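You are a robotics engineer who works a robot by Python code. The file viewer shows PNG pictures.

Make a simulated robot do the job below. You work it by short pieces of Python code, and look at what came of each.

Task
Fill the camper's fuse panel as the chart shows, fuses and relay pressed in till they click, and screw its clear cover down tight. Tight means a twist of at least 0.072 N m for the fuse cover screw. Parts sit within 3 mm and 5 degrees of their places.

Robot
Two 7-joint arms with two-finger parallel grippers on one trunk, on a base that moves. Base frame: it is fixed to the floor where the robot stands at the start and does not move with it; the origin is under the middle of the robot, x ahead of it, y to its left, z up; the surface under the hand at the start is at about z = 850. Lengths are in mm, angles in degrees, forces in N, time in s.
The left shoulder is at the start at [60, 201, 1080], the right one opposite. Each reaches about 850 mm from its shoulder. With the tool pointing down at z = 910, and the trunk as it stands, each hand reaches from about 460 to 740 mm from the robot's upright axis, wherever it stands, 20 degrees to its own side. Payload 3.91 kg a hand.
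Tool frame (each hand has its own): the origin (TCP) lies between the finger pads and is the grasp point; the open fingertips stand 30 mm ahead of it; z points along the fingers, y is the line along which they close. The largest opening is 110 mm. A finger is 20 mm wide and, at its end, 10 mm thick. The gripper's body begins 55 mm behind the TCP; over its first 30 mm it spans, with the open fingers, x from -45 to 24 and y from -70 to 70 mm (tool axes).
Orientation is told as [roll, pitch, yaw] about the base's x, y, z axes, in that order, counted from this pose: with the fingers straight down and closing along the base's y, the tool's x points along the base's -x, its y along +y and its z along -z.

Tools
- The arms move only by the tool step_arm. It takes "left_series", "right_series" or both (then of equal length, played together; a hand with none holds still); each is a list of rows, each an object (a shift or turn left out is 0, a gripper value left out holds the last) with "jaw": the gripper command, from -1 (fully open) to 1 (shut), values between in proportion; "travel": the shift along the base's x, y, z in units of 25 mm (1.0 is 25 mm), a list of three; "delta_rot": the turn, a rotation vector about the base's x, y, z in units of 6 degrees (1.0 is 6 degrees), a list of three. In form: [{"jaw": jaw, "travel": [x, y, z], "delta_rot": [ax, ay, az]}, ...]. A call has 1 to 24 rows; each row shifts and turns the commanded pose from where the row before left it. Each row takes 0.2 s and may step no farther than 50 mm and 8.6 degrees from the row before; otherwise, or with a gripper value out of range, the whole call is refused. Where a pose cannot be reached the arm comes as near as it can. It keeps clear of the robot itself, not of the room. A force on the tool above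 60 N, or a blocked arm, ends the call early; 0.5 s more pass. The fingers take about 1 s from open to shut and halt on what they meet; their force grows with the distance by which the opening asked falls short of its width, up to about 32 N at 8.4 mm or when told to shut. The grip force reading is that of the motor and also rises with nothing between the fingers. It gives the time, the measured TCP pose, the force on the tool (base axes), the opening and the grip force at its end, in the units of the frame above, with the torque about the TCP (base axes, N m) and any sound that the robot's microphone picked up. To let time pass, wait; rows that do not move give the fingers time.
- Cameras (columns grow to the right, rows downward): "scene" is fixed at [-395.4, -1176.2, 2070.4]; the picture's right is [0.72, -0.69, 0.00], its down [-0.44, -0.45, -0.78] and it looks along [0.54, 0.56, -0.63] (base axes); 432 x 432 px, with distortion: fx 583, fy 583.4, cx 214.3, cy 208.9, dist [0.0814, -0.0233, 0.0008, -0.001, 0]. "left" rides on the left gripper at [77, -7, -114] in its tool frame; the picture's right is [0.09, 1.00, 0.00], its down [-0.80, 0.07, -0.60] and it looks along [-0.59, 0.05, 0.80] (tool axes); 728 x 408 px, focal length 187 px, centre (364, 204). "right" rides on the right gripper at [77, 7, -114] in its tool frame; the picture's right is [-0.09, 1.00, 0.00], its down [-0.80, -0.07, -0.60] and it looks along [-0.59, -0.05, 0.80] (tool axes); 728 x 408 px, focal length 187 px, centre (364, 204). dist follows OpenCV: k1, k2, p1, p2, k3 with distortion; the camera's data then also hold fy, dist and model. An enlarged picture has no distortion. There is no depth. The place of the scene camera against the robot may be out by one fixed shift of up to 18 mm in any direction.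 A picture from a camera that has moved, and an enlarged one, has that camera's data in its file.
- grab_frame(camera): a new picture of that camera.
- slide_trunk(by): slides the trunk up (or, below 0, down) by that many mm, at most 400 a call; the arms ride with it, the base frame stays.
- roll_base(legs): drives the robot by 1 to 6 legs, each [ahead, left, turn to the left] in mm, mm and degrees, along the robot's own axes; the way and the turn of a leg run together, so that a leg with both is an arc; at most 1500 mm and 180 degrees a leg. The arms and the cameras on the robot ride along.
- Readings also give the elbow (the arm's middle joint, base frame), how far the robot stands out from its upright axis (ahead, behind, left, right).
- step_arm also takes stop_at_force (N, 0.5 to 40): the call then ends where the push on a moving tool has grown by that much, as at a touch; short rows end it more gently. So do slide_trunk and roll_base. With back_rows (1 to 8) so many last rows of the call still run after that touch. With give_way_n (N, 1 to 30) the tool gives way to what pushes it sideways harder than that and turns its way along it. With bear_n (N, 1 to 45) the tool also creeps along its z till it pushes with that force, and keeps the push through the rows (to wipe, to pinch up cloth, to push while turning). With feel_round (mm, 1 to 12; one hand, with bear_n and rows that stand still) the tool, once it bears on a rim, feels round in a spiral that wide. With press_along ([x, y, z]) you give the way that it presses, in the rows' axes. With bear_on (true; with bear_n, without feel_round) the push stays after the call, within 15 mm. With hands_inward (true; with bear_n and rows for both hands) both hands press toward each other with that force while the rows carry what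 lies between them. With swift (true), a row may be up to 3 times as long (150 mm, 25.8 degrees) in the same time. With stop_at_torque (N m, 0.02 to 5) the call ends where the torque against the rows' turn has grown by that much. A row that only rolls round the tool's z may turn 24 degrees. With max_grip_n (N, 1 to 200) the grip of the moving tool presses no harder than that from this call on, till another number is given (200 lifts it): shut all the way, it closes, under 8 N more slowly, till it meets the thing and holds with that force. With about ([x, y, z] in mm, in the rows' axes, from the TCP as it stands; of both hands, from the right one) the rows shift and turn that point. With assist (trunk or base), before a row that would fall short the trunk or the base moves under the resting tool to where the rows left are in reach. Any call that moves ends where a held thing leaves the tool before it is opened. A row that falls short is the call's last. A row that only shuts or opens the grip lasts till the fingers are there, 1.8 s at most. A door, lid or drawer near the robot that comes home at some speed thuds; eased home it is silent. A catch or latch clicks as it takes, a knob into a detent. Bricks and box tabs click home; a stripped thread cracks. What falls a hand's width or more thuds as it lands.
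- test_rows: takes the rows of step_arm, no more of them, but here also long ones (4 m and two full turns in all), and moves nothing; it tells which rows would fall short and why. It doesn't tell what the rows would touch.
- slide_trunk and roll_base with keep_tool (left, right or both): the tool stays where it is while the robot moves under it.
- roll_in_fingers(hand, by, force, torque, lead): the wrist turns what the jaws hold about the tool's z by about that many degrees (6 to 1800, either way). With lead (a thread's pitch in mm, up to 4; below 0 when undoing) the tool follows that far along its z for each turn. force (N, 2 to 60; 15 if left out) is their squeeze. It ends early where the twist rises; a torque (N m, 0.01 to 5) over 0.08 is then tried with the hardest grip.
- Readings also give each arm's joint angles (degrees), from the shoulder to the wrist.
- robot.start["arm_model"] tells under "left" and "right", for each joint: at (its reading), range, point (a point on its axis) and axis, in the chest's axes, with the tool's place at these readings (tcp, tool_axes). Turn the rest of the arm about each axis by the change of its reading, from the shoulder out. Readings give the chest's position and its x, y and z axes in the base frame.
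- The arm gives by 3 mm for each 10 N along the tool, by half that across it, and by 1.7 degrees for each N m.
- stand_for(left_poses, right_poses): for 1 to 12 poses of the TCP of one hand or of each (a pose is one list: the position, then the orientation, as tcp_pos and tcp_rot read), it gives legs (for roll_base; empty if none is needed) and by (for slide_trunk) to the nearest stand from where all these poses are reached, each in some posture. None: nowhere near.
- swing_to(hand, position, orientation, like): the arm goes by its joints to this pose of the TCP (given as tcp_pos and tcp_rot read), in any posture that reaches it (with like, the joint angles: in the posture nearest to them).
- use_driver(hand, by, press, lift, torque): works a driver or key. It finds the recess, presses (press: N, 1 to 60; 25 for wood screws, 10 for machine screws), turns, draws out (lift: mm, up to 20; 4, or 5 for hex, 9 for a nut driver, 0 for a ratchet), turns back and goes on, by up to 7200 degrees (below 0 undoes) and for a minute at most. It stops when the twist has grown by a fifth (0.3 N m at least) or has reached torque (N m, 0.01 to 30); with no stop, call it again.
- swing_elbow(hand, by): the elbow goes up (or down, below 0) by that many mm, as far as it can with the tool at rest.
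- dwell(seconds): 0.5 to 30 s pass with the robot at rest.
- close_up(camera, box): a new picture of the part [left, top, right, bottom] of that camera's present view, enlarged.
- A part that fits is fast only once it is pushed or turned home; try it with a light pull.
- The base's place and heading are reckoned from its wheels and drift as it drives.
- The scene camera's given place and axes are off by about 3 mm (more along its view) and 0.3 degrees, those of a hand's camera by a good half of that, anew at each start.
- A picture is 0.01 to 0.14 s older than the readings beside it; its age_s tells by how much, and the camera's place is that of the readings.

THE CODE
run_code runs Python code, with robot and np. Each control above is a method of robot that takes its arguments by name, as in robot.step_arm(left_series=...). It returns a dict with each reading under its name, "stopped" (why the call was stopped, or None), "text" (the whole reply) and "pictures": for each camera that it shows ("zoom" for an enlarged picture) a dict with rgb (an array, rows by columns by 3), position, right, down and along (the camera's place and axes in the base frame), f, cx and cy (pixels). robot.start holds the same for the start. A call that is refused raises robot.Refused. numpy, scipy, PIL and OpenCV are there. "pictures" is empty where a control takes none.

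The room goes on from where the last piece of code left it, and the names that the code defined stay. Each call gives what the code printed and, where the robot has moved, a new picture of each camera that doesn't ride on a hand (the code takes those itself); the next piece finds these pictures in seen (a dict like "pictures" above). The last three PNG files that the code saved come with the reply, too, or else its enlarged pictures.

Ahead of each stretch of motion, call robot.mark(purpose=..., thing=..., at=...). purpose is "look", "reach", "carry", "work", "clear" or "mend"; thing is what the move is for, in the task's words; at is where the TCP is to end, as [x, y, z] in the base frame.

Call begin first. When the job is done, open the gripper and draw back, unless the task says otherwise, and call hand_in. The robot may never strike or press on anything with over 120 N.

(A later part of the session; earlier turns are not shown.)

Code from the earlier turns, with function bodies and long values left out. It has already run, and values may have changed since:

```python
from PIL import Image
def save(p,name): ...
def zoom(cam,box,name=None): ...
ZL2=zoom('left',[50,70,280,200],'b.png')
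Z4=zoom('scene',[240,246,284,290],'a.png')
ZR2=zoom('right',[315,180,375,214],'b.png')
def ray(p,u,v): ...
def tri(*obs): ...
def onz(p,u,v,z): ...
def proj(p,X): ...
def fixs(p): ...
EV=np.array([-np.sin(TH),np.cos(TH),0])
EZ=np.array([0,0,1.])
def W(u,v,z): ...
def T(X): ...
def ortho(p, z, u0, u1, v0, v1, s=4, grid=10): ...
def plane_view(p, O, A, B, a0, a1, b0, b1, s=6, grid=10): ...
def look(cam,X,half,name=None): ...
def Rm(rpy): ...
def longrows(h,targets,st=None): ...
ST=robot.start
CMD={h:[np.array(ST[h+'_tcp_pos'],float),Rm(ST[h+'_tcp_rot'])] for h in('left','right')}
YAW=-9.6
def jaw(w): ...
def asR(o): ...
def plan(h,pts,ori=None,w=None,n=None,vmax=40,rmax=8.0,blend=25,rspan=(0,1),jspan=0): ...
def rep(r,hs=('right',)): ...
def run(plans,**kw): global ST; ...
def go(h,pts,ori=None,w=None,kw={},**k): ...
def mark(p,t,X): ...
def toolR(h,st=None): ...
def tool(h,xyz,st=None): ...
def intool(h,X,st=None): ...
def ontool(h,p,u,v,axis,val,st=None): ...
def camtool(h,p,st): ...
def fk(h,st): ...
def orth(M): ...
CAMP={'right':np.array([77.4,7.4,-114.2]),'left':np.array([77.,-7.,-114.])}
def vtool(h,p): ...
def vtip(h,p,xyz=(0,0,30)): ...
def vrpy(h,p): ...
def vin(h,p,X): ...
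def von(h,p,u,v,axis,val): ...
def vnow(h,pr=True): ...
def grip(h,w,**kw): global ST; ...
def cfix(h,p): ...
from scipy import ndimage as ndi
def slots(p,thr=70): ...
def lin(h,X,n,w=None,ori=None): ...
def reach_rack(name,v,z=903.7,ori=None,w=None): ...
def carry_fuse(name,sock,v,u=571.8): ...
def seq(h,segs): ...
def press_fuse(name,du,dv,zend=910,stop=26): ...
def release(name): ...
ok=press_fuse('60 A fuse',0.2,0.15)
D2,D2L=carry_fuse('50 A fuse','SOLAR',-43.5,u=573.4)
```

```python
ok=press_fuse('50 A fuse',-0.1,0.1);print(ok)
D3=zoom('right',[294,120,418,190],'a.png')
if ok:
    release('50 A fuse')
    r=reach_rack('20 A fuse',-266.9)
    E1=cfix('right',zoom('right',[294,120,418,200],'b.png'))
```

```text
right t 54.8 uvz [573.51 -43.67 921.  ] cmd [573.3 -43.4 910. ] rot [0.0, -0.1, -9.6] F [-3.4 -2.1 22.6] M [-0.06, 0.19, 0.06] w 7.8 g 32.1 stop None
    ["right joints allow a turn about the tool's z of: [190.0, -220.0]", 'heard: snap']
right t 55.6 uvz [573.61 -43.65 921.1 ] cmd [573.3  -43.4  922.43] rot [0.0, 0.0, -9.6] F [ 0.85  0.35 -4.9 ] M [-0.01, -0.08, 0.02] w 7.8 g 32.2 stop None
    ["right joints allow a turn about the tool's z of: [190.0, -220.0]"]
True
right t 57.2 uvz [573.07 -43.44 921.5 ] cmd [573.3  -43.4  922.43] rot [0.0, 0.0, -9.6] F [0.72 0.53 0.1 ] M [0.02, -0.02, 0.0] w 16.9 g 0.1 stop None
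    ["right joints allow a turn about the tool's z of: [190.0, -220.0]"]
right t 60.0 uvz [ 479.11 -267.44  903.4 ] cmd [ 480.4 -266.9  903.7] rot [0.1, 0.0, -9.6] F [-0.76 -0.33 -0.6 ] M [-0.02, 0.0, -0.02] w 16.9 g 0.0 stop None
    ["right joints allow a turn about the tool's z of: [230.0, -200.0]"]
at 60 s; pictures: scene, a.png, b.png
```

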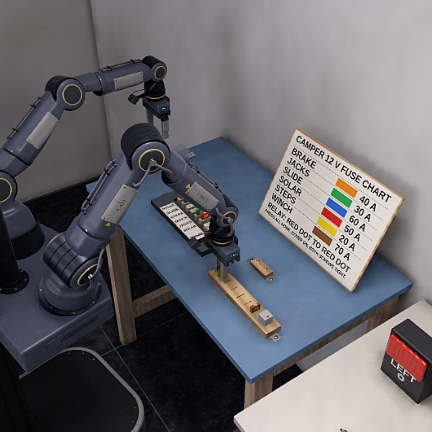

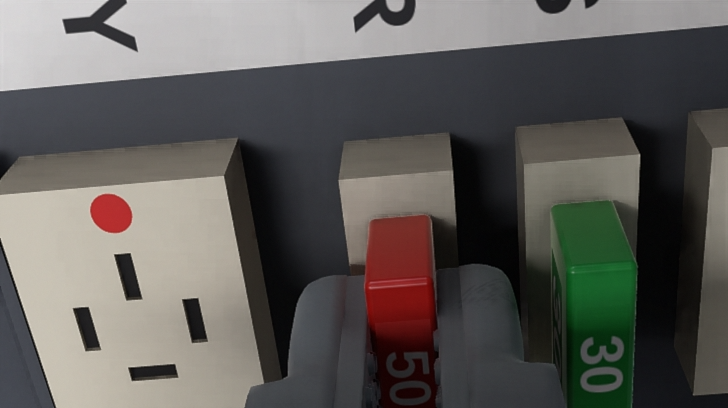

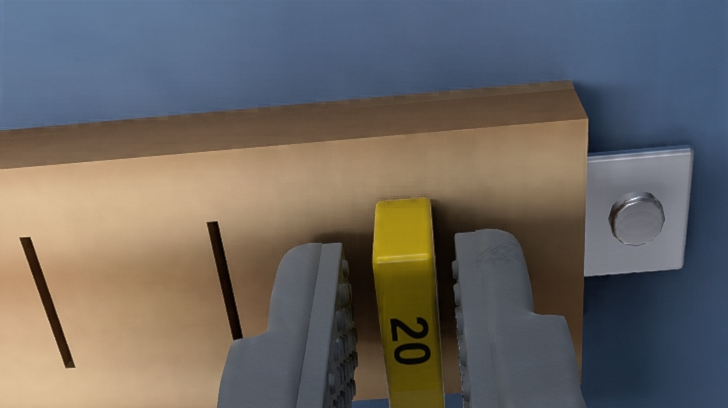

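```python
E2,E2L=carry_fuse('20 A fuse','STEPS',34.45,u=572.0)
```

```text
right t 60.8 uvz [ 479.42 -266.88  903.7 ] cmd [ 480.4 -266.9  903.7] rot [0.1, 0.1, -9.6] F [-0.08 -0.12  0.1 ] M [0.02, 0.01, 0.01] w 7.9 g 32.2 stop None
    ["right joints allow a turn about the tool's z of: [230.0, -200.0]"]
right t 63.9 uvz [572.47  33.84 936.3 ] cmd [572.    34.45 935.  ] rot [0.1, 0.1, -9.6] F [ 0.21  0.54 -0.7 ] M [-0.03, 0.04, 0.01] w 7.8 g 32.5 stop None
    ["right joints allow a turn about the tool's z of: [180.0, -220.0]"]
slots [array([562.76,   9.71]), array([579.84,   9.69])] tip [572.26  34.8  886.3 ] [ 0.05  0.04 -9.57]
at 64 s; pictures: scene, a.png, b.png
```

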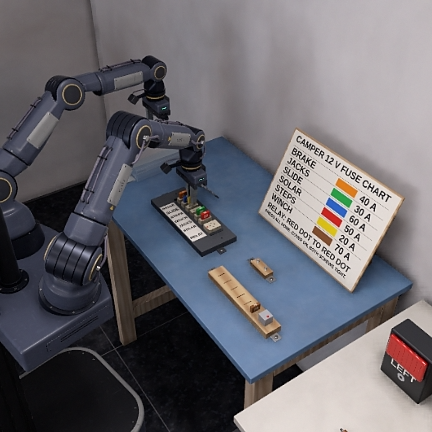

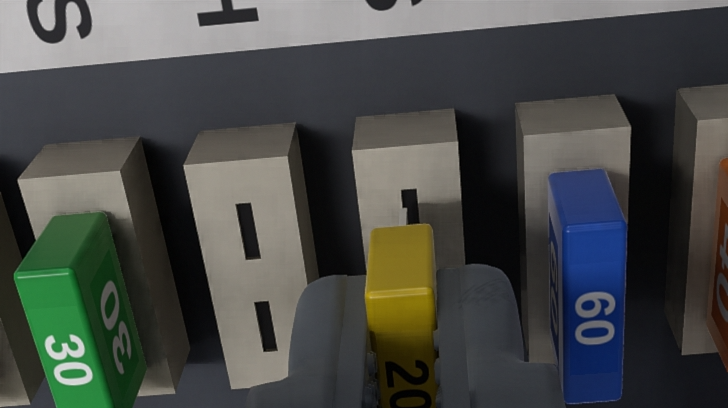

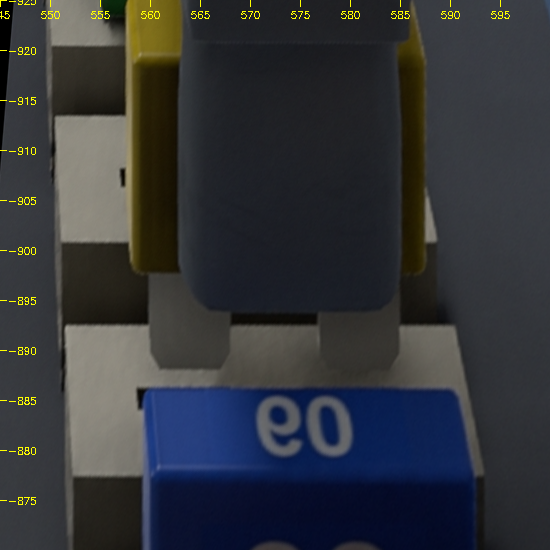

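```python
ok=press_fuse('20 A fuse',-0.55,0.7);print(ok)
E3=zoom('right',[294,120,418,190],'a.png')
if ok:
    release('20 A fuse')
    r=reach_rack('70 A fuse',-426.8)
    F1=cfix('right',zoom('right',[294,120,418,200],'b.png'))
    F1b=cfix('right',zoom('right',[244,125,368,205],'c.png'))
```

```text
right t 66.3 uvz [570.61  34.65 920.8 ] cmd [571.45  35.15 910.  ] rot [0.0, -0.1, -9.5] F [-2.3  -2.62 19.5 ] M [-0.14, 0.18, 0.01] w 7.8 g 31.7 stop None
    ["right joints allow a turn about the tool's z of: [180.0, -230.0]", 'heard: snap']
right t 67.1 uvz [570.71  34.66 920.8 ] cmd [571.45  35.15 920.95] rot [0.0, 0.1, -9.6] F [ 0.23 -1.38 -1.  ] M [-0.02, -0.02, -0.02] w 7.8 g 32.1 stop None
    ["right joints allow a turn about the tool's z of: [180.0, -220.0]"]
False
at 67 s; pictures: scene, a.png
```

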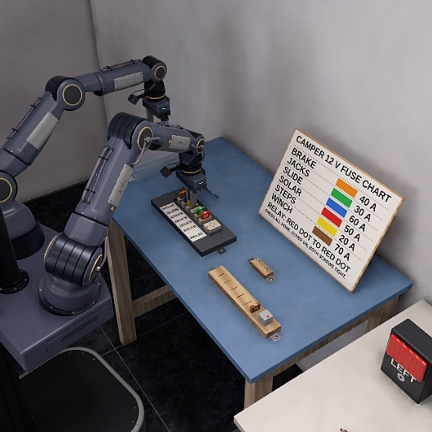

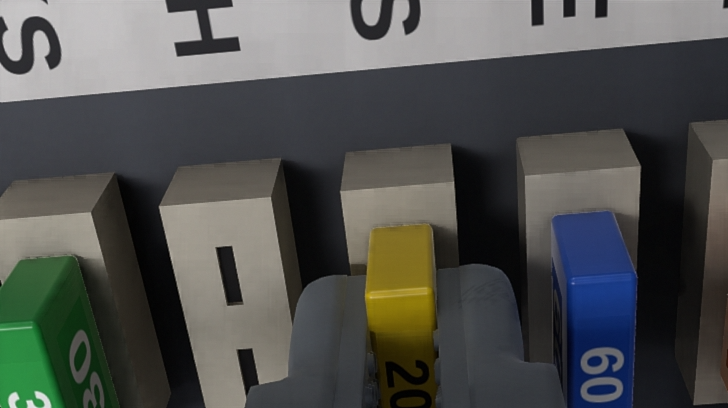

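```python
r=run({'right':lin('right',CMD['right'][0]+[0,0,1.4],1)})
if r['right_tcp_pos'][2]<921.6 and r['right_wrist_force'][2]<-2:
    release('20 A fuse')
    r=reach_rack('70 A fuse',-426.8)
    F1=cfix('right',zoom('right',[294,120,418,200],'b.png'))
    F1b=cfix('right',zoom('right',[264,135,388,215],'c.png'))
```

```text
right t 67.5 uvz [570.71  34.66 920.9 ] cmd [571.45  35.15 922.35] rot [0.0, 0.0, -9.6] F [ 1.05 -0.84 -7.6 ] M [0.02, -0.08, -0.02] w 7.8 g 32.5 stop None
    ["right joints allow a turn about the tool's z of: [180.0, -220.0]"]
right t 69.4 uvz [570.56  34.94 921.  ] cmd [571.45  35.15 922.35] rot [0.0, 0.0, -9.6] F [-0.18 -0.13  0.7 ] M [-0.03, -0.01, -0.02] w 17.0 g 0.0 stop None
    ["right joints allow a turn about the tool's z of: [180.0, -230.0]"]
right t 73.8 uvz [ 480.81 -427.4   904.8 ] cmd [ 480.4 -426.8  903.7] rot [0.0, 0.0, -9.6] F [-0.08 -0.12  0.2 ] M [0.0, 0.01, 0.03] w 17.0 g 0.0 stop None
    ["right joints allow a turn about the tool's z of: [250.0, -170.0]"]
at 74 s; pictures: scene, b.png, c.png
```

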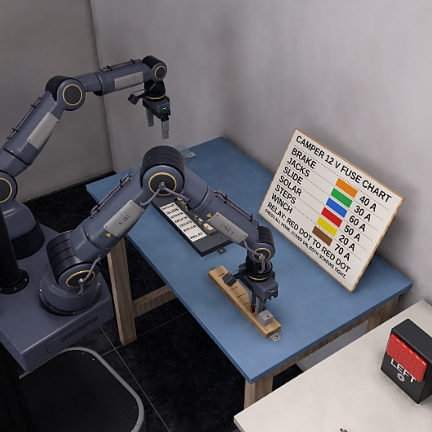

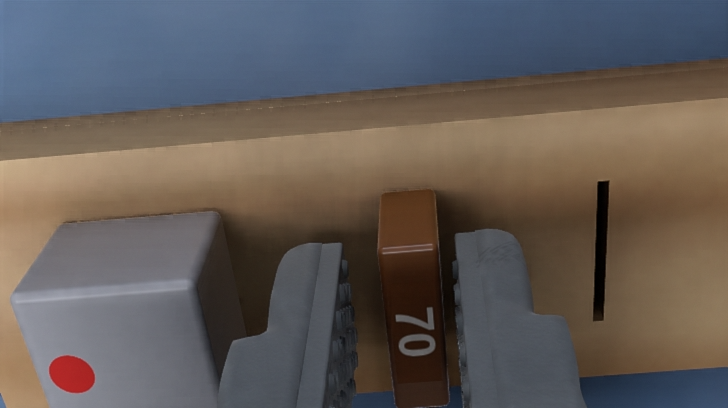

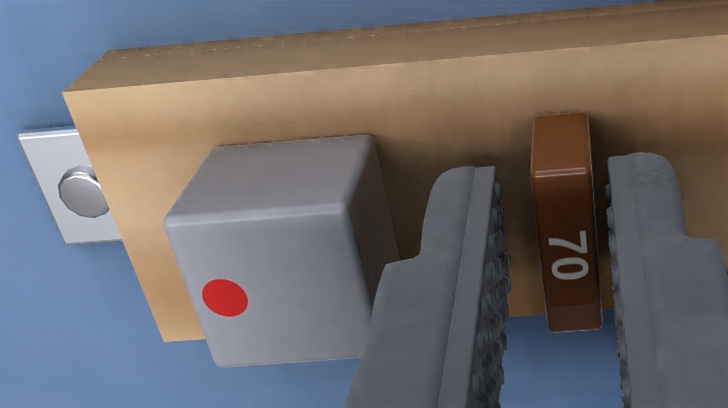

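```python
print('relay',[T(onz(F1b,*q,z)) for q,z in[((216,146),867.7),((375,135),867.7),((163,221),892.7),((345,208),892.7),((216,368),892.7),((225,297.5),892.7),((569,254),889.3)]])
r=run({'right':lin('right',CMD['right'][0]+1.2*EV,1,0)})
F2,F2L=carry_fuse('70 A fuse','WINCH',8.8,u=572.8)
```

```text
relay [array([ 465.52, -482.78,  867.7 ]), array([ 465.96, -455.69,  867.7 ]), array([ 466.06, -483.63,  892.7 ]), array([ 466.34, -456.36,  892.7 ]), array([ 493.49, -484.04,  892.7 ]), array([ 480.07, -478.48,  892.7 ]), array([ 479.04, -424.42,  889.3 ])]
right t 74.5 uvz [ 482.11 -426.07  905.6 ] cmd [ 480.4 -425.6  903.7] rot [0.0, 0.1, -9.6] F [ 0.22 -0.67 -0.6 ] M [0.02, -0.01, 0.01] w 7.9 g 31.3 stop None
    ["right joints allow a turn about the tool's z of: [250.0, -170.0]"]
right t 74.8 uvz [ 482.12 -426.17  905.6 ] cmd [ 480.4 -425.6  903.7] rot [0.1, 0.1, -9.6] F [ 0.17 -0.38  0.2 ] M [-0.01, 0.01, 0.01] w 7.9 g 32.1 stop None
    ["right joints allow a turn about the tool's z of: [250.0, -170.0]"]
right t 79.1 uvz [572.71   9.04 936.8 ] cmd [572.8   8.8 935. ] rot [0.0, 0.0, -9.6] F [0.38 0.17 0.  ] M [0.01, 0.0, -0.04] w 7.9 g 31.6 stop None
    ["right joints allow a turn about the tool's z of: [180.0, -220.0]"]
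slots [] tip [573.05   9.08 886.3 ] [-0.02  0.05 -9.56]
at 79 s; pictures: scene, a.png, b.png
```

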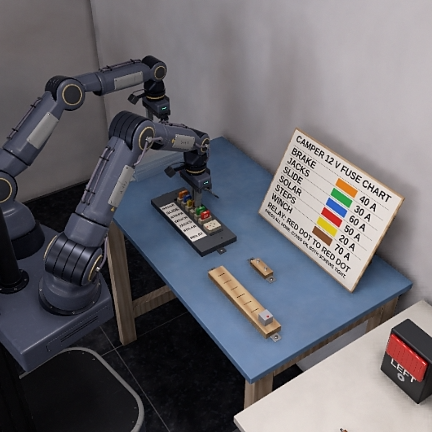

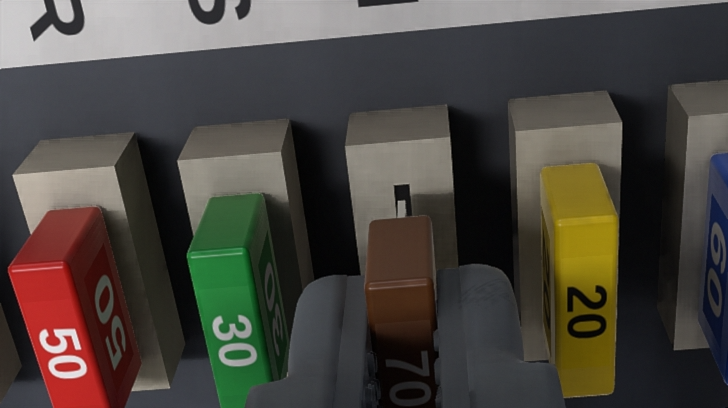

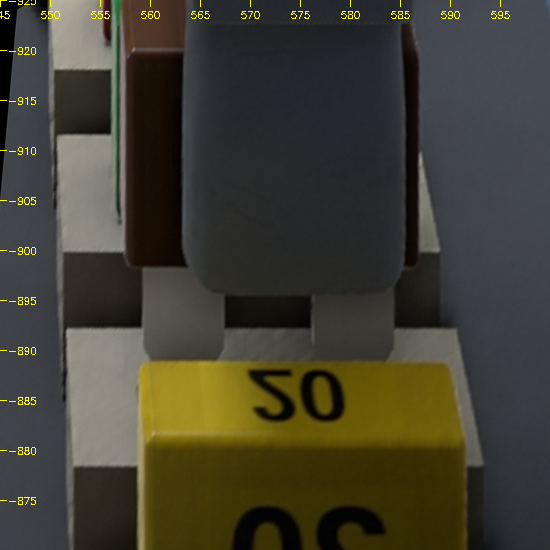

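```python
ok=press_fuse('70 A fuse',0.1,0.0);print(ok)
F3=zoom('right',[294,120,418,190],'a.png')
if ok:
    release('70 A fuse')
    c=T(CMD['right'][0]);g=W(480.2,-470.6,932)
    mark('reach','relay',W(480.2,-470.6,903.7))
    pl=plan('right',[W(c[0],c[1],965),W(480.2,-470.6,960),g],80.4,42,blend=22,rspan=(0.07,0.97),jspan=0.09)
    print(robot.test_rows(right_series=pl[0])['text'])
    r=run({'right':pl})
    G1=cfix('right',zoom('right',[290,100,430,200],'b.png'))
```

```text
right t 81.5 uvz [573.65   7.67 921.1 ] cmd [572.9   8.8 910. ] rot [0.2, 0.0, -9.5] F [-2.86  0.12 19.7 ] M [0.06, 0.2, 0.03] w 7.9 g 32.3 stop None
    ["right joints allow a turn about the tool's z of: [180.0, -220.0]", 'heard: snap']
right t 82.3 uvz [573.87   7.61 921.2 ] cmd [572.9    8.8  921.05] rot [0.3, 0.1, -9.6] F [ 0.72  2.96 -2.5 ] M [0.09, -0.08, -0.01] w 7.9 g 32.1 stop None
    ["right joints allow a turn about the tool's z of: [180.0, -220.0]"]
True
right t 83.1 uvz [571.98   6.78 922.4 ] cmd [572.9    8.8  921.05] rot [-0.1, -0.2, -9.6] F [ 0.56 -0.92  0.9 ] M [0.03, 0.03, -0.01] w 16.7 g 0.1 stop None
    ["right joints allow a turn about the tool's z of: [180.0, -220.0]"]
every row is in reach
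right t 87.5 uvz [ 480.5  -471.17  933.4 ] cmd [ 480.2 -470.6  932. ] rot [0.2, 0.0, 80.2] F [-0.39 -0.67 -0.3 ] M [-0.01, -0.03, 0.01] w 41.9 g 0.1 stop None
    ["right joints allow a turn about the tool's z of: [340.0, -60.0]"]
at 88 s; pictures: scene, a.png, b.png
```

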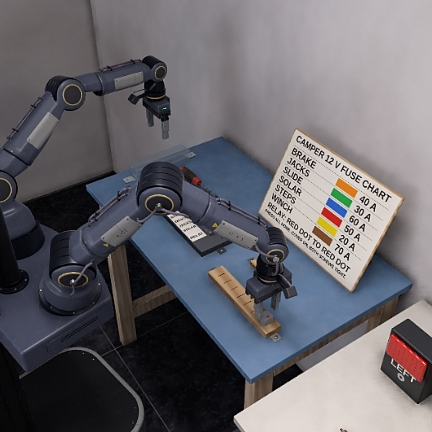

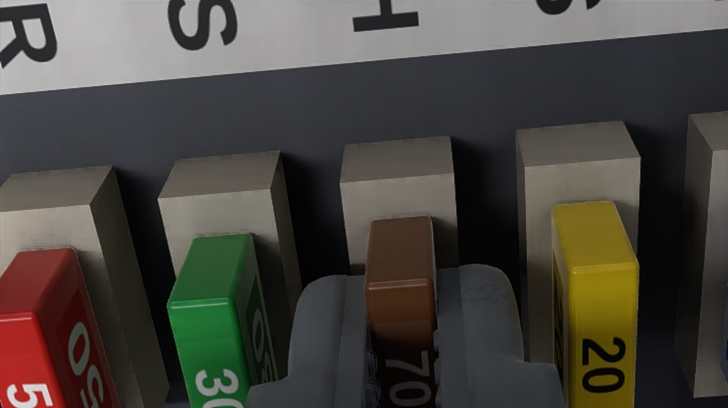

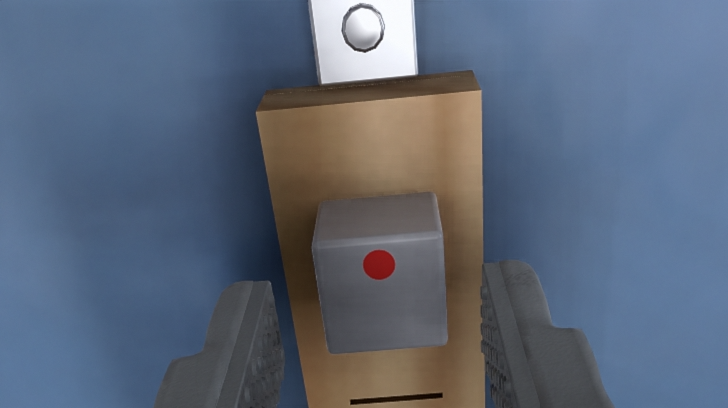

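```python
cs=[T(onz(G1,*q,892.2)) for q in[(311,244),(443,232),(328,354),(448,345)]];print(cs,np.mean(cs,0),T(onz(G1,379,264.5,892.2)))
c=np.mean(cs,0);off=T(vtip('right',G1,(0,0.3,25))-CMD['right'][0]);print(off)
g=W(c[0]-off[0],c[1]-off[1],903.7);print(T(g))
assert np.linalg.norm((g-CMD['right'][0])[:2])<3
r=go('right',[g],n=4)
G2=cfix('right',zoom('right',[294,120,418,200],'a.png'))
r=grip('right',0)
assert 25<r['right_grip_width']<29.5
G3=cfix('right',zoom('right',[294,120,418,200]))
c=T(CMD['right'][0]);g=W(572.1,-84.4,937)
mark('carry','relay to its socket',g)
r=go('right',[W(c[0],c[1],968),W(572.1,-84.4,968),g],YAW,blend=22,rspan=(0.09,0.93))
G4=cfix('right',zoom('right',[294,120,418,200],'b.png'))
G4L=look('left',W(573,-83,895),62,'c.png')
```

```text
[array([ 493.21, -483.55,  892.2 ]), array([ 465.05, -483.6 ,  892.2 ]), array([ 493.22, -456.12,  892.2 ]), array([ 465.1, -455.9,  892.2])] [ 479.14 -469.79  892.2 ] [ 479.21 -477.5   892.2 ]
[ -0.4   -0.01 -25.  ]
[ 479.55 -469.78  903.7 ]
right t 88.7 uvz [ 478.32 -470.22  905.1 ] cmd [ 479.55 -469.78  903.7 ] rot [0.2, 0.0, 80.2] F [ 0.67  0.22 -0.2 ] M [0.02, 0.02, 0.03] w 41.9 g 0.0 stop None
    ["right joints allow a turn about the tool's z of: [340.0, -70.0]"]
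right t 89.7 uvz [ 478.73 -470.25  905.  ] cmd [ 479.55 -469.78  903.7 ] rot [0.4, 0.0, 80.1] F [-1.02  0.03  0.1 ] M [0.01, -0.04, -0.01] w 26.9 g 31.9 stop None
    ["right joints allow a turn about the tool's z of: [340.0, -70.0]"]
right t 94.0 uvz [569.54 -84.91 938.7 ] cmd [572.1 -84.4 937. ] rot [0.2, -0.2, -9.5] F [-0.61 -0.    0.  ] M [0.01, 0.01, -0.02] w 26.9 g 31.9 stop None
    ["right joints allow a turn about the tool's z of: [200.0, -220.0]"]
at 94 s; pictures: scene, a.png, b.png, c.png
```

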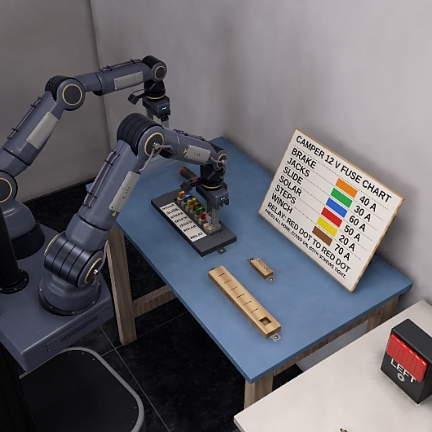

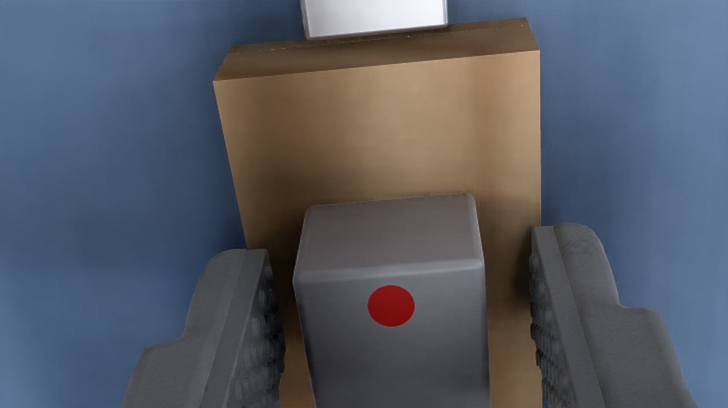

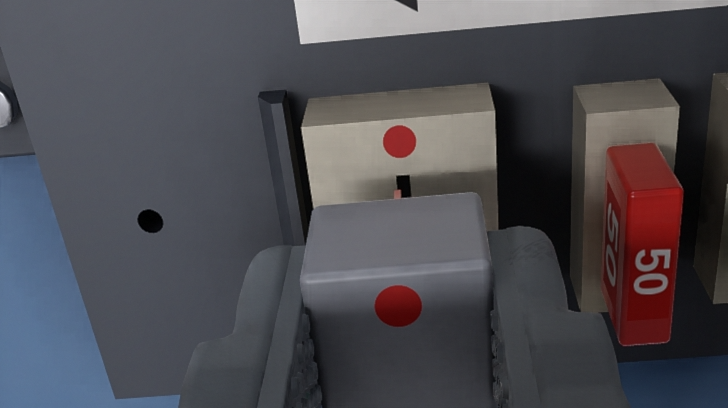

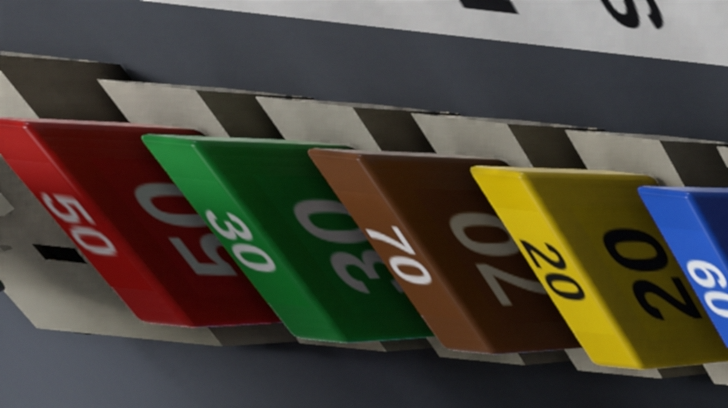

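```python
G5=cfix('right',zoom('right',[332,134,392,190],'a.png'))
GS=look('scene',W(573,-83,895),16,'b.png')
def reddots(p):
    c=p['rgb'].astype(float);m=(c[...,0]>2.2*c[...,1])&(c[...,0]>2.2*c[...,2])&(c[...,0]>50);lab,n=ndi.label(m);out=[]
    for i in range(n):
        ys,xs=np.nonzero(lab==i+1)
        if len(xs)>100: out.append((xs.mean()+.5,ys.mean()+.5,len(xs)))
    return out
print(reddots(G4))
for z in (883,884):
    print('socket',z,[T(onz(G4,*q,z))[:2] for q in[(301.5,126.5),(496,111),(399.5,141.5),(403,175.5)]])
print('ref socket',[T(onz(D2,*q,884))[:2] for q in[(21,159),(238,141),(134,177),(144,215),(153,259),(93,404)]])
print('relay',[von('right',G4,*q,2,z) for q,z in[((301,279),11.5),((491,264),11.5),((398,305.5),11),((313,208),36),((480,193),36),((396.5,190),47)]])
print('pin',T(vtip('right',G4,von('right',G4,396.5,190,2,47))),'dot',T(vtip('right',G4,von('right',G4,398,305.5,2,11)+[0,0,36])),vrpy('right',G4))
print('hole',T(onz(G4,150,221,868)))
```

```text
[(np.float64(399.6006369426752), np.float64(141.65286624203821), 785), (np.float64(646.04456543658), np.float64(237.9848759830611), 9918), (np.float64(612.4235127478754), np.float64(299.3441926345609), 353), (np.float64(650.9362416107383), np.float64(284.0234899328859), 149), (np.float64(398.32274247491637), np.float64(306.2183946488294), 1495)]
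socket 883 [array([ 550.72, -100.28]), array([551.06, -65.83]), array([554.97, -83.22]), array([561.34, -83.17])]
socket 884 [array([ 550.38, -100.15]), array([550.72, -65.9 ]), array([554.61, -83.19]), array([560.95, -83.13])]
ref socket [array([ 549.45, -100.85]), array([549.67, -67.16]), array([553.79, -84.25]), array([560.01, -84.14]), array([567.51, -84.43]), array([ 593.82, -101.36])]
relay [array([ 13.27, -13.61,  11.5 ]), array([13.23, 14.23, 11.5 ]), array([ 7.89,  0.18, 11.  ]), array([ 13.68, -13.68,  36.  ]), array([13.85, 14.2 , 36.  ]), array([11.06, -0.  , 47.  ])]
pin [561.13 -84.31 889.98] dot [564.3  -84.13 889.99] [ 0.11 -0.11 -9.62]
hole [ 572.33 -136.32  868.  ]
at 94 s; pictures: a.png, b.png
```

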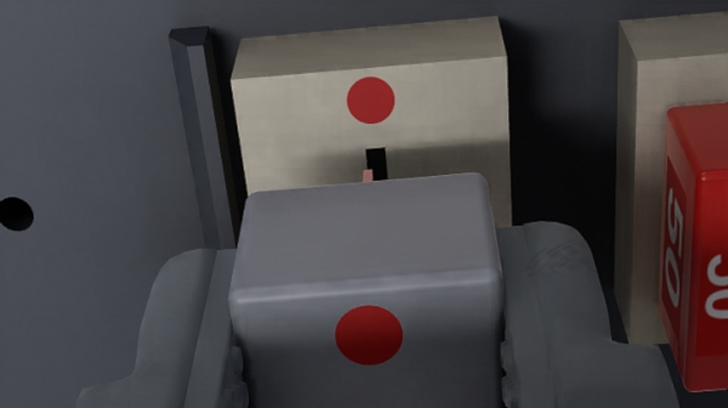

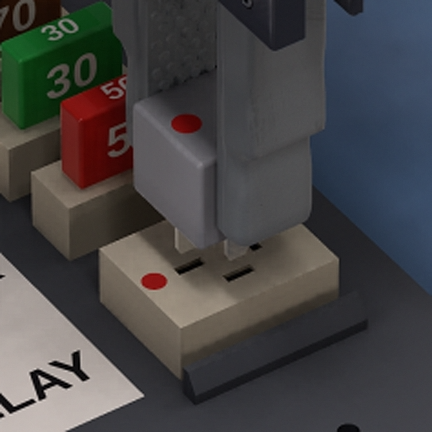

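```python
ok=press_fuse('relay',0.6,1.05,zend=909,stop=30);print(ok)
G6=zoom('right',[294,120,418,200],'a.png')
GS2=look('scene',W(573,-83,895),16,'b.png')
```

```text
right t 96.4 uvz [572.64 -84.69 921.  ] cmd [572.7  -83.35 909.  ] rot [0.2, -0.2, -9.6] F [-1.28 -2.65 23.4 ] M [-0.05, 0.25, 0.03] w 26.9 g 32.0 stop None
    ["right joints allow a turn about the tool's z of: [200.0, -220.0]", 'heard: snap']
right t 97.2 uvz [572.74 -84.67 921.  ] cmd [572.7  -83.35 921.81] rot [0.2, -0.1, -9.5] F [ 1.66 -0.23 -5.6 ] M [0.02, -0.06, -0.02] w 26.9 g 32.2 stop None
    ["right joints allow a turn about the tool's z of: [200.0, -220.0]"]
True
at 97 s; pictures: scene, a.png, b.png
```

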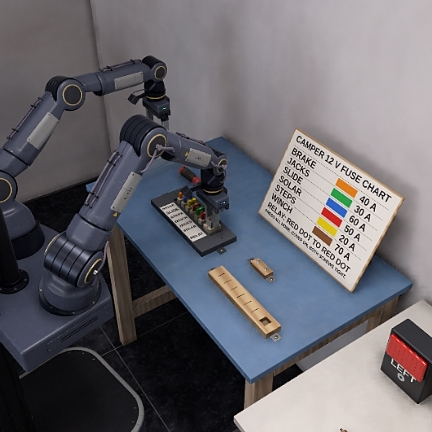

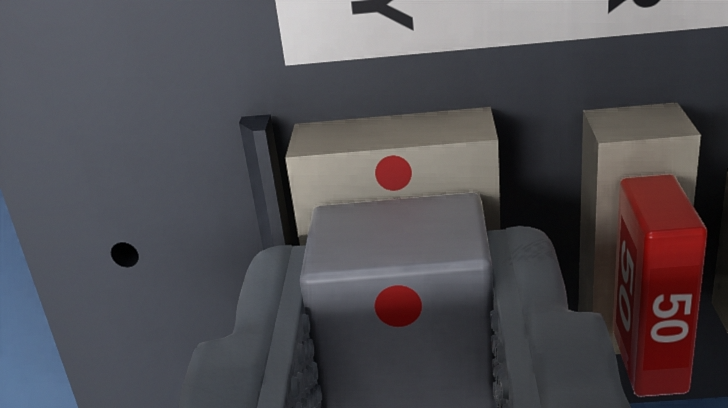

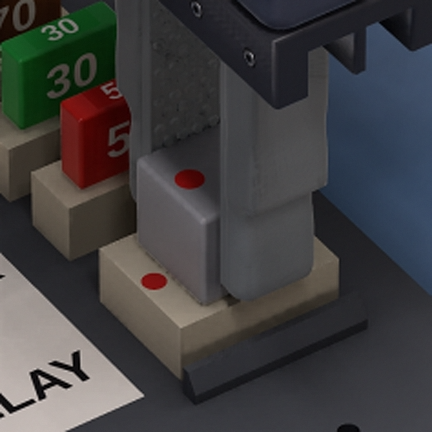

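```python
K1=cfix('left',zoom('left',[312,0,436,70],'a.png'))
K2=cfix('left',zoom('left',[300,160,440,238],'b.png'))
K3=look('scene',W(619,323,870),55,'c.png')
print(T(CMD['left'][0]),T(ST['left_tcp_pos']),ST['left_tcp_rot'],vrpy('left',K1))
```

```text
[ 618.  320. 1030.] [ 618.24  322.11 1030.3 ] [0.1, -0.2, -9.5] [ 0.05 -0.19 -9.49]
at 97 s; pictures: a.png, b.png, c.png
```

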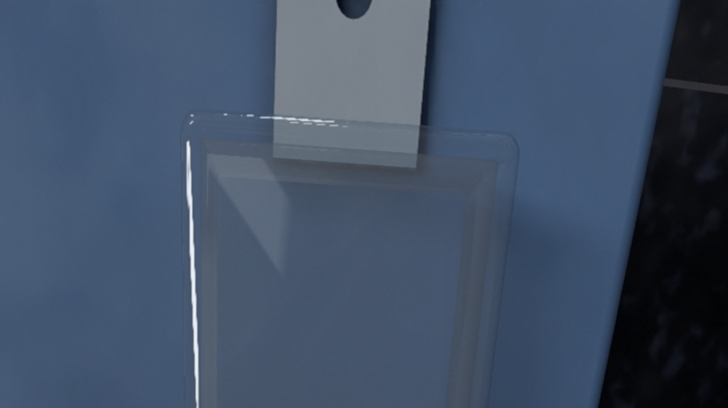

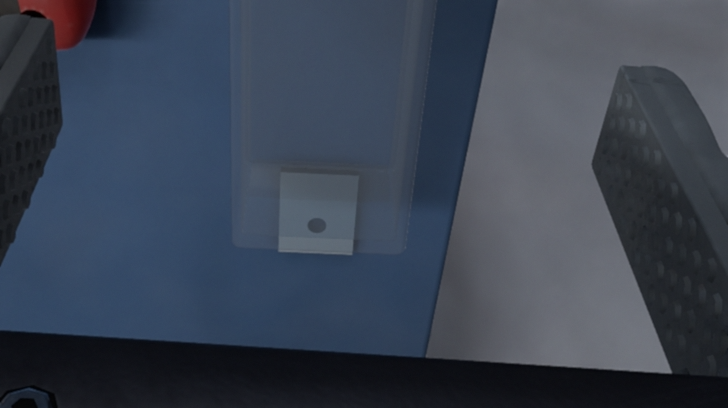

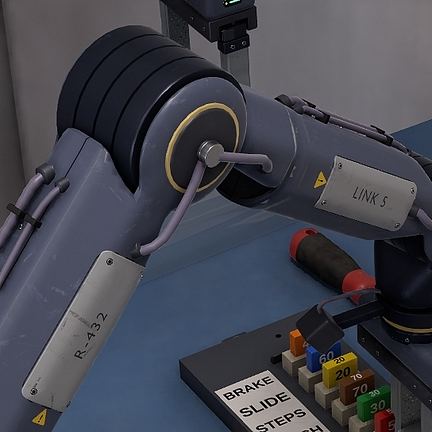

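```python
for z in(851,853):
    print(z,'near',[T(onz(K1,*q,z))[:2] for q in[(354,-1),(273.5,157),(417,168),(207,153),(493,173)]])
    print(z,'far',[T(onz(K2,*q,z))[:2] for q in[(317,225.5),(280.5,172),(358.5,175),(278.5,251),(352.5,254.5)]])
for z in(896,898,900):
    print(z,[T(onz(K1,*q,z))[:2] for q in[(180,108),(521,134)]],[T(onz(K2,*q,z))[:2] for q in[(232,247),(406,254)]])
print('pads',von('left',K2,53,20,2,30),von('left',K2,620,66,2,30),ST['left_grip_width'])
for nm,v in(('a',-282.15),('b',-318.26)):
    pz=look('scene',W(600.2,v,868),10)
    a=plane_view(fixs(Z4),W(600.2,v,0),Z4['right'],-EZ,-12,12,-884,-854,s=16,grid=2)
    b=plane_view(ZL2,W(600.2,v,0),np.cross(ray(ZL2,500,355)[1],EZ)/np.linalg.norm(np.cross(ray(ZL2,500,355)[1],EZ)),-EZ,-12,12,-884,-854,s=16,grid=2)
    c=plane_view(ZR2,W(600.2,v,0),-EV,-EZ,-12,12,-884,-854,s=16,grid=2)
    Image.fromarray(np.hstack([a,b,c])).save(nm+'.png')
print('block',T(tri((ZR2,221,189),(fixs(Z4),245,291))[0]),T(tri((ZR2,222,293),(fixs(Z4),325,250))[0]),T(tri((ZR2,509,309),(fixs(Z4),181,115))[0]))
```

```text
851 near [array([484.44, 316.54]), array([507.06, 303.3 ]), array([506.09, 331.57]), array([507.66, 290.29]), array([505.45, 346.62])]
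851 far [array([756.31, 326.33]), array([733.73, 311.37]), array([732.47, 339.37]), array([769.66, 312.71]), array([768.8 , 340.94])]
853 near [array([484.82, 316.51]), array([507.29, 303.37]), array([506.32, 331.44]), array([507.89, 290.44]), array([505.69, 346.39])]
853 far [array([754.84, 326.24]), array([732.41, 311.38]), array([731.16, 339.19]), array([768.1 , 312.71]), array([767.24, 340.75])]
896 [array([507.77, 289.17]), array([505.78, 345.09])] [array([734.18, 297.75]), array([731.95, 353.79])]
898 [array([508.04, 289.36]), array([506.06, 344.83])] [array([732.62, 297.87]), array([730.41, 353.46])]
900 [array([508.3 , 289.55]), array([506.35, 344.57])] [array([731.06, 297.99]), array([728.86, 353.13])]
pads [  8.18 -45.54  30.  ] [ 8.25 46.11 30.  ] 90.1
block [ 585.75 -334.99  862.22] [ 615.9  -335.22  862.72] [ 616.43 -264.61  861.6 ]
at 97 s; pictures: a.png, b.png
```

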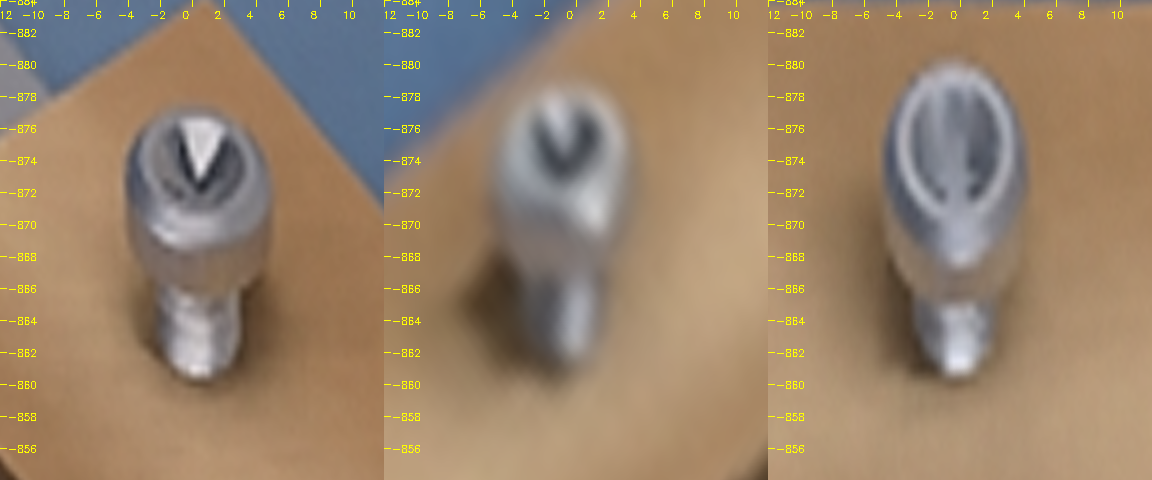

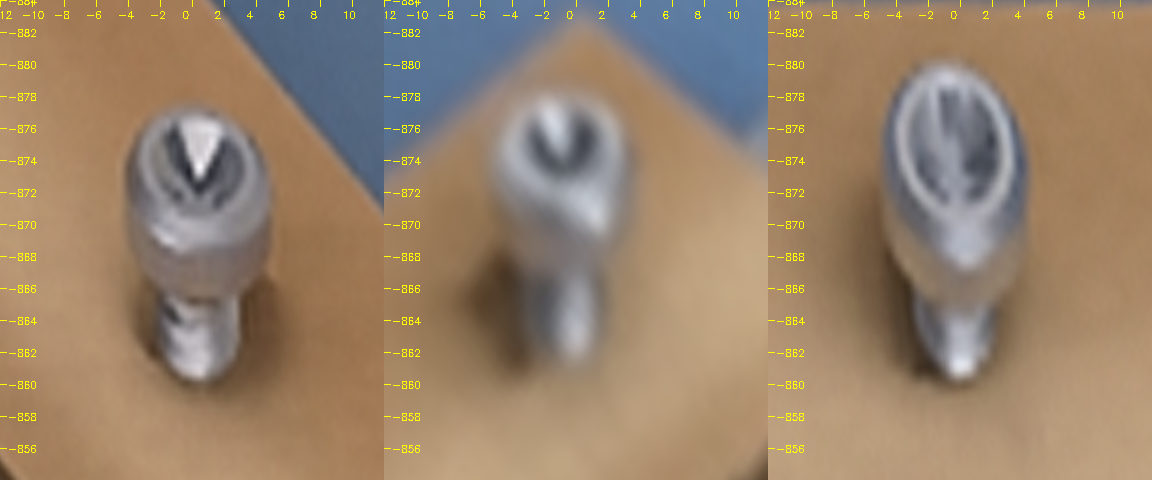

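```python
CAMP['left']=np.array([78.6,-7.3,-114.])
c=T(CMD['right'][0]);mark('clear','relay',W(c[0],c[1],960));grip('right',36)
YS=YAW-50
gl=W(618.4,321.1,896)
mark('reach','clear cover',gl)
pr=plan('right',[W(c[0],c[1],968),W(600.2,-283,962),W(600.2,-283,920)],YS,18,blend=22,rspan=(0.12,0.95),jspan=0.15,n=14)
pl=plan('left',[W(618.4,321.1,950),gl],-7.55,76,n=14,rspan=(0,0.6))
r=run({'right':pr,'left':pl})
H1=cfix('right',zoom('right',[314,115,398,190],'a.png'))
K4=cfix('left',robot.grab_frame(camera='left')['pictures']['left']);save(K4,'b.png')
S6=look('scene',W(560,0,885),42,'c.png')
```

```text
right t 98.4 uvz [572.15 -84.77 921.4 ] cmd [572.7  -83.35 921.81] rot [0.2, -0.1, -9.6] F [0.15 0.33 0.6 ] M [0.02, -0.01, 0.0] w 35.6 g 0.0 stop None
    ["right joints allow a turn about the tool's z of: [200.0, -220.0]"]
right t 101.7 uvz [ 599.08 -285.39  920.9 ] cmd [ 600.2 -283.   920. ] rot [0.1, -0.2, -59.5] F [-0.56  0.31 -0.4 ] M [0.01, -0.03, 0.02] w 17.6 g 0.0 stop None
left t 101.7 uvz [618.29 322.43 897.6 ] cmd [618.4 321.1 896. ] rot [0.0, 0.1, -7.8] F [-0.08 -0.12  0.3 ] M [0.0, -0.01, 0.01] w 76.0 g 0.0 stop None
    ["left joints allow a turn about the tool's z of: [180.0, -190.0]", "right joints allow a turn about the tool's z of: [160.0, -240.0]"]
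at 102 s; pictures: scene, a.png, b.png, c.png
```

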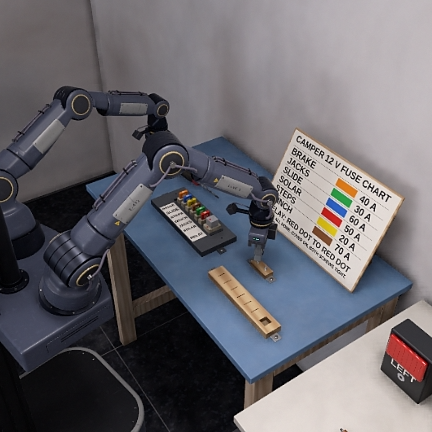

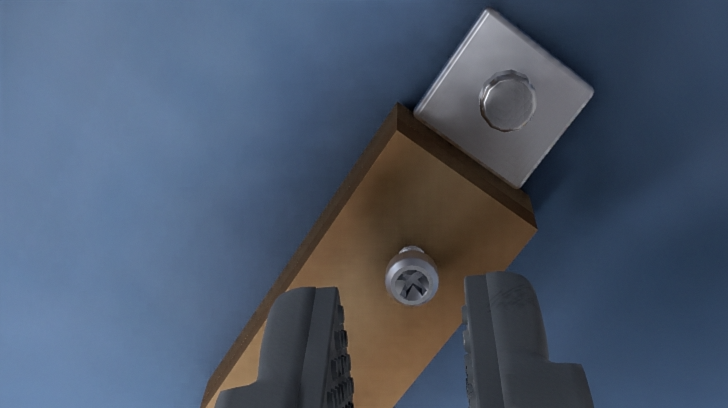

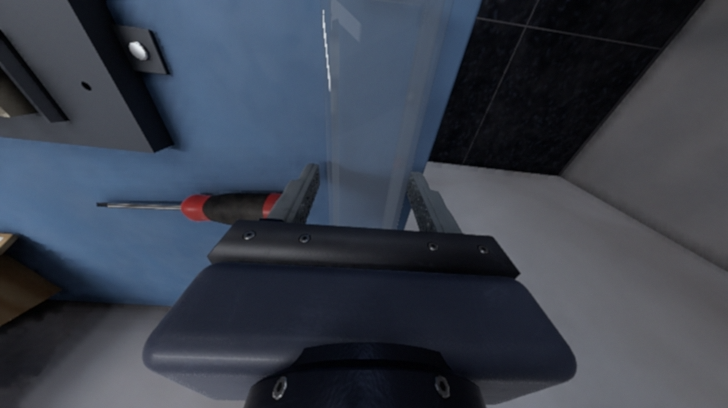

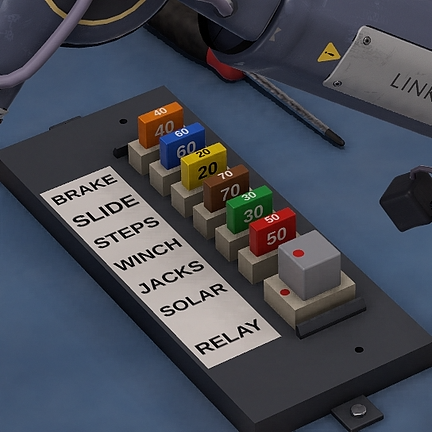

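```python
r=grip('left',0,max_grip_n=22)
assert 52<r['left_grip_width']<58
g=W(572.6,0.5,963)
mark('carry','clear cover onto the panel',W(572.6,0.5,914))
pl=plan('left',[W(618.4,321.1,985),W(572.6,0.5,985),g],YAW-90,blend=30,rspan=(0.12,0.95))
print(robot.test_rows(left_series=pl[0])['text'])
r=run({'left':pl})
K5=cfix('left',robot.grab_frame(camera='left')['pictures']['left'])
K5z=cfix('left',zoom('left',[230,0,500,230],'a.png'))
S7=look('scene',W(572,0,895),48,'b.png')
R7=robot.grab_frame(camera='right')['pictures']['right'];save(R7,'c.png')
```

```text
left t 103.3 uvz [618.59 321.26 897.7 ] cmd [618.4 321.1 896. ] rot [0.3, 0.0, -7.4] F [ 0.56  0.3  -0.4 ] M [0.0, 0.03, -0.01] w 56.0 g 19.3 stop None
    ["left joints allow a turn about the tool's z of: [180.0, -190.0]"]
every row is in reach
left t 107.7 uvz [572.63   2.33 965.4 ] cmd [572.6   0.5 963. ] rot [-0.1, 0.0, -99.4] F [-0.97 -0.27 -1.1 ] M [-0.01, -0.03, 0.04] w 56.0 g 19.0 stop None
    ["left joints allow a turn about the tool's z of: [120.0, -250.0]"]
at 108 s; pictures: scene, a.png, b.png, c.png
```

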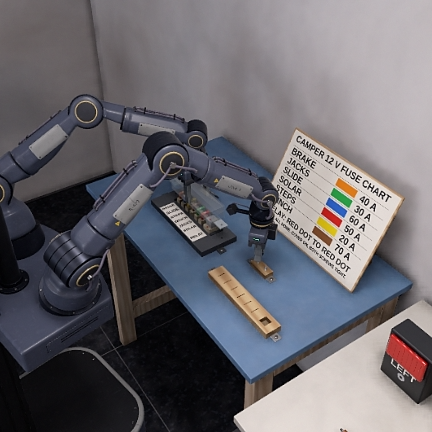

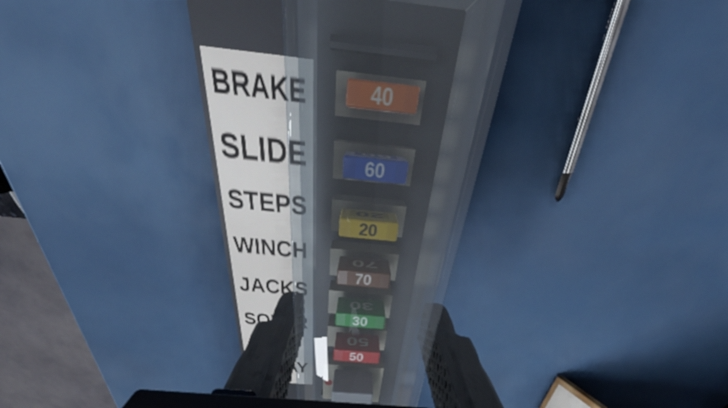

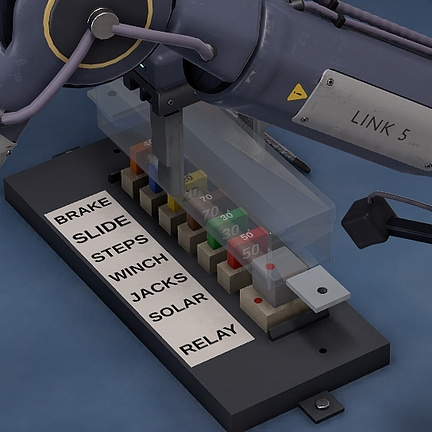

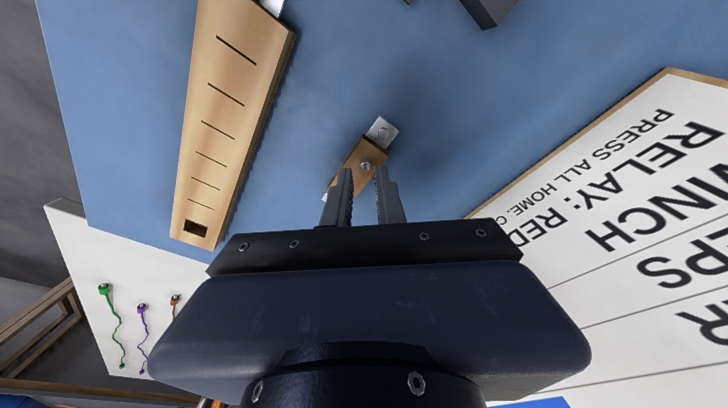

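```python
P=np.array([T(onz(K5z,*q,905.6)) for q in[(382.5,96.5),(375,169.5),(368.5,230),(363.5,279.5),(360,321.5),(356.5,356.5)]]);print(P,np.degrees(np.polyfit(P[:,1],P[:,0],1)[0]),vrpy('left',K5z))
Sa=look('scene',W(572.8,-135,893),18,'a.png');Sb=look('scene',W(572.8,137,893),18,'b.png')
print(T(onz(S7,323,351,868)),T(onz(S7,323,290,921)),T(onz(S7,112,93,921)))
```

```text
[[572.45  86.13 905.6 ]
 [572.35  60.37 905.6 ]
 [572.11  34.12 905.6 ]
 [572.04   8.22 905.6 ]
 [572.41 -17.82 905.6 ]
 [572.39 -43.21 905.6 ]] 0.014325433349065294 [ -0.11   0.05 -99.47]
[ 571.82 -137.    868.  ] [ 572.88 -134.74  921.  ] [572.46 138.23 921.  ]
at 108 s; pictures: a.png, b.png
```

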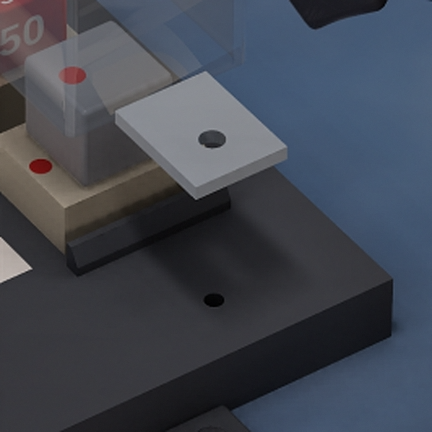

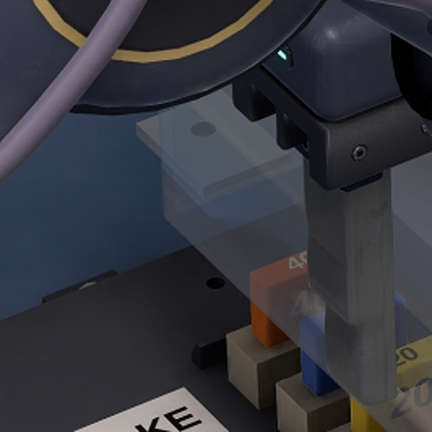

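```python
u,v=572.1,-1.75
r=run({'left':seq('left',[(W(u,v,959),1,None,YAW-90.1),(W(u,v,924),7),(W(u,v,911),6)])},stop_at_force=5)
Sa=look('scene',W(572.8,-135,880),18,'a.png');Sb=look('scene',W(572.8,137,880),18,'b.png')
K6z=cfix('left',zoom('left',[230,0,500,230],'c.png'))
```

```text
left t 111.2 uvz [571.17  -0.45 917.2 ] cmd [571.17  -0.45 917.2 ] rot [0.1, 0.1, -99.9] F [-0.16 -0.23 -0.7 ] M [-0.08, 0.01, 0.02] w 56.0 g 18.9 stop stopped in row 14 (left hand): the force on the tool changed by as much as was asked; the commanded pose now lies on the row's line, as far along as the tool got
    ["left joints allow a turn about the tool's z of: [120.0, -250.0]", "stopped in row 14 (left hand): the force on the tool changed by as much as was asked; the commanded pose now lies on the row's line, as far along as the tool got"]
at 111 s; pictures: scene, a.png, b.png, c.png
```

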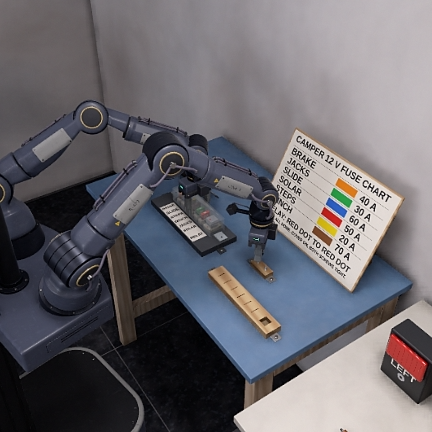

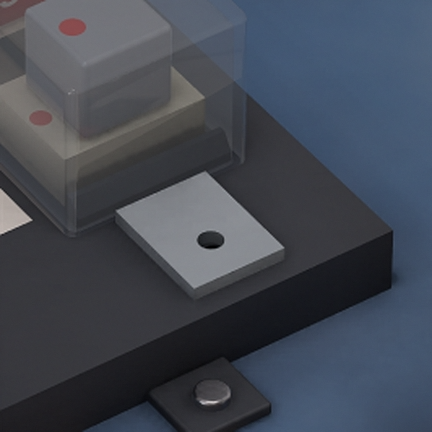

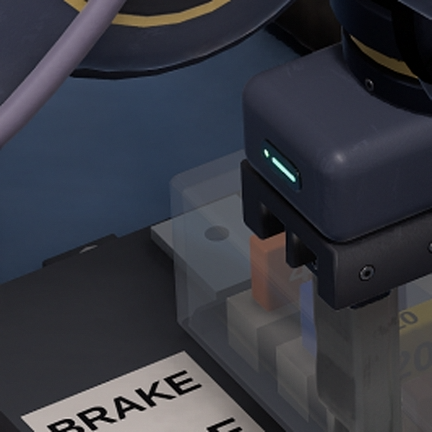

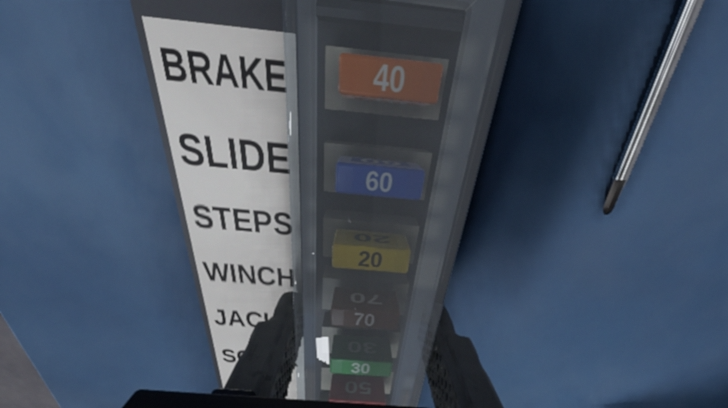

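```python
def zfix(box):
    return fixs(zoom('scene',box))
Sa0=look('scene',W(572.8,-135,893),18);Sb0=look('scene',W(572.8,137,893),18)
hR=onz(Sa0,213.7,300.2,868);hL=onz(Sb0,215,283.5,868);print('panel holes',T(hR),T(hL))
for z in(871,872,873): print(z,T(onz(Sa,210.5,239.7,z)),T(onz(Sb,216.5,233.5,z)))
Sc=look('scene',W(572.8,-135,871),9,'a.png')
print('tab thickness',(299-288)/Sa['f']*np.linalg.norm(hR-Sa['position'])/0.76)
print([T(onz(Sa,*q,871)) for q in[(116,210),(205,173),(285,251),(194,288)]])
```

```text
panel holes [ 571.87 -136.88  868.  ] [572.52 136.03 868.  ]
871 [ 571.99 -135.22  871.  ] [574.3  137.89 871.  ]
872 [ 571.34 -136.14  872.  ] [573.65 136.74 872.  ]
873 [ 570.69 -137.06  873.  ] [573.  135.6 873. ]
tab thickness 3.738993460674597
[array([ 558.38, -111.93,  871.  ]), array([ 585.74, -112.99,  871.  ]), array([ 585.32, -149.62,  871.  ]), array([ 557.89, -148.06,  871.  ])]
at 111 s; pictures: a.png
```

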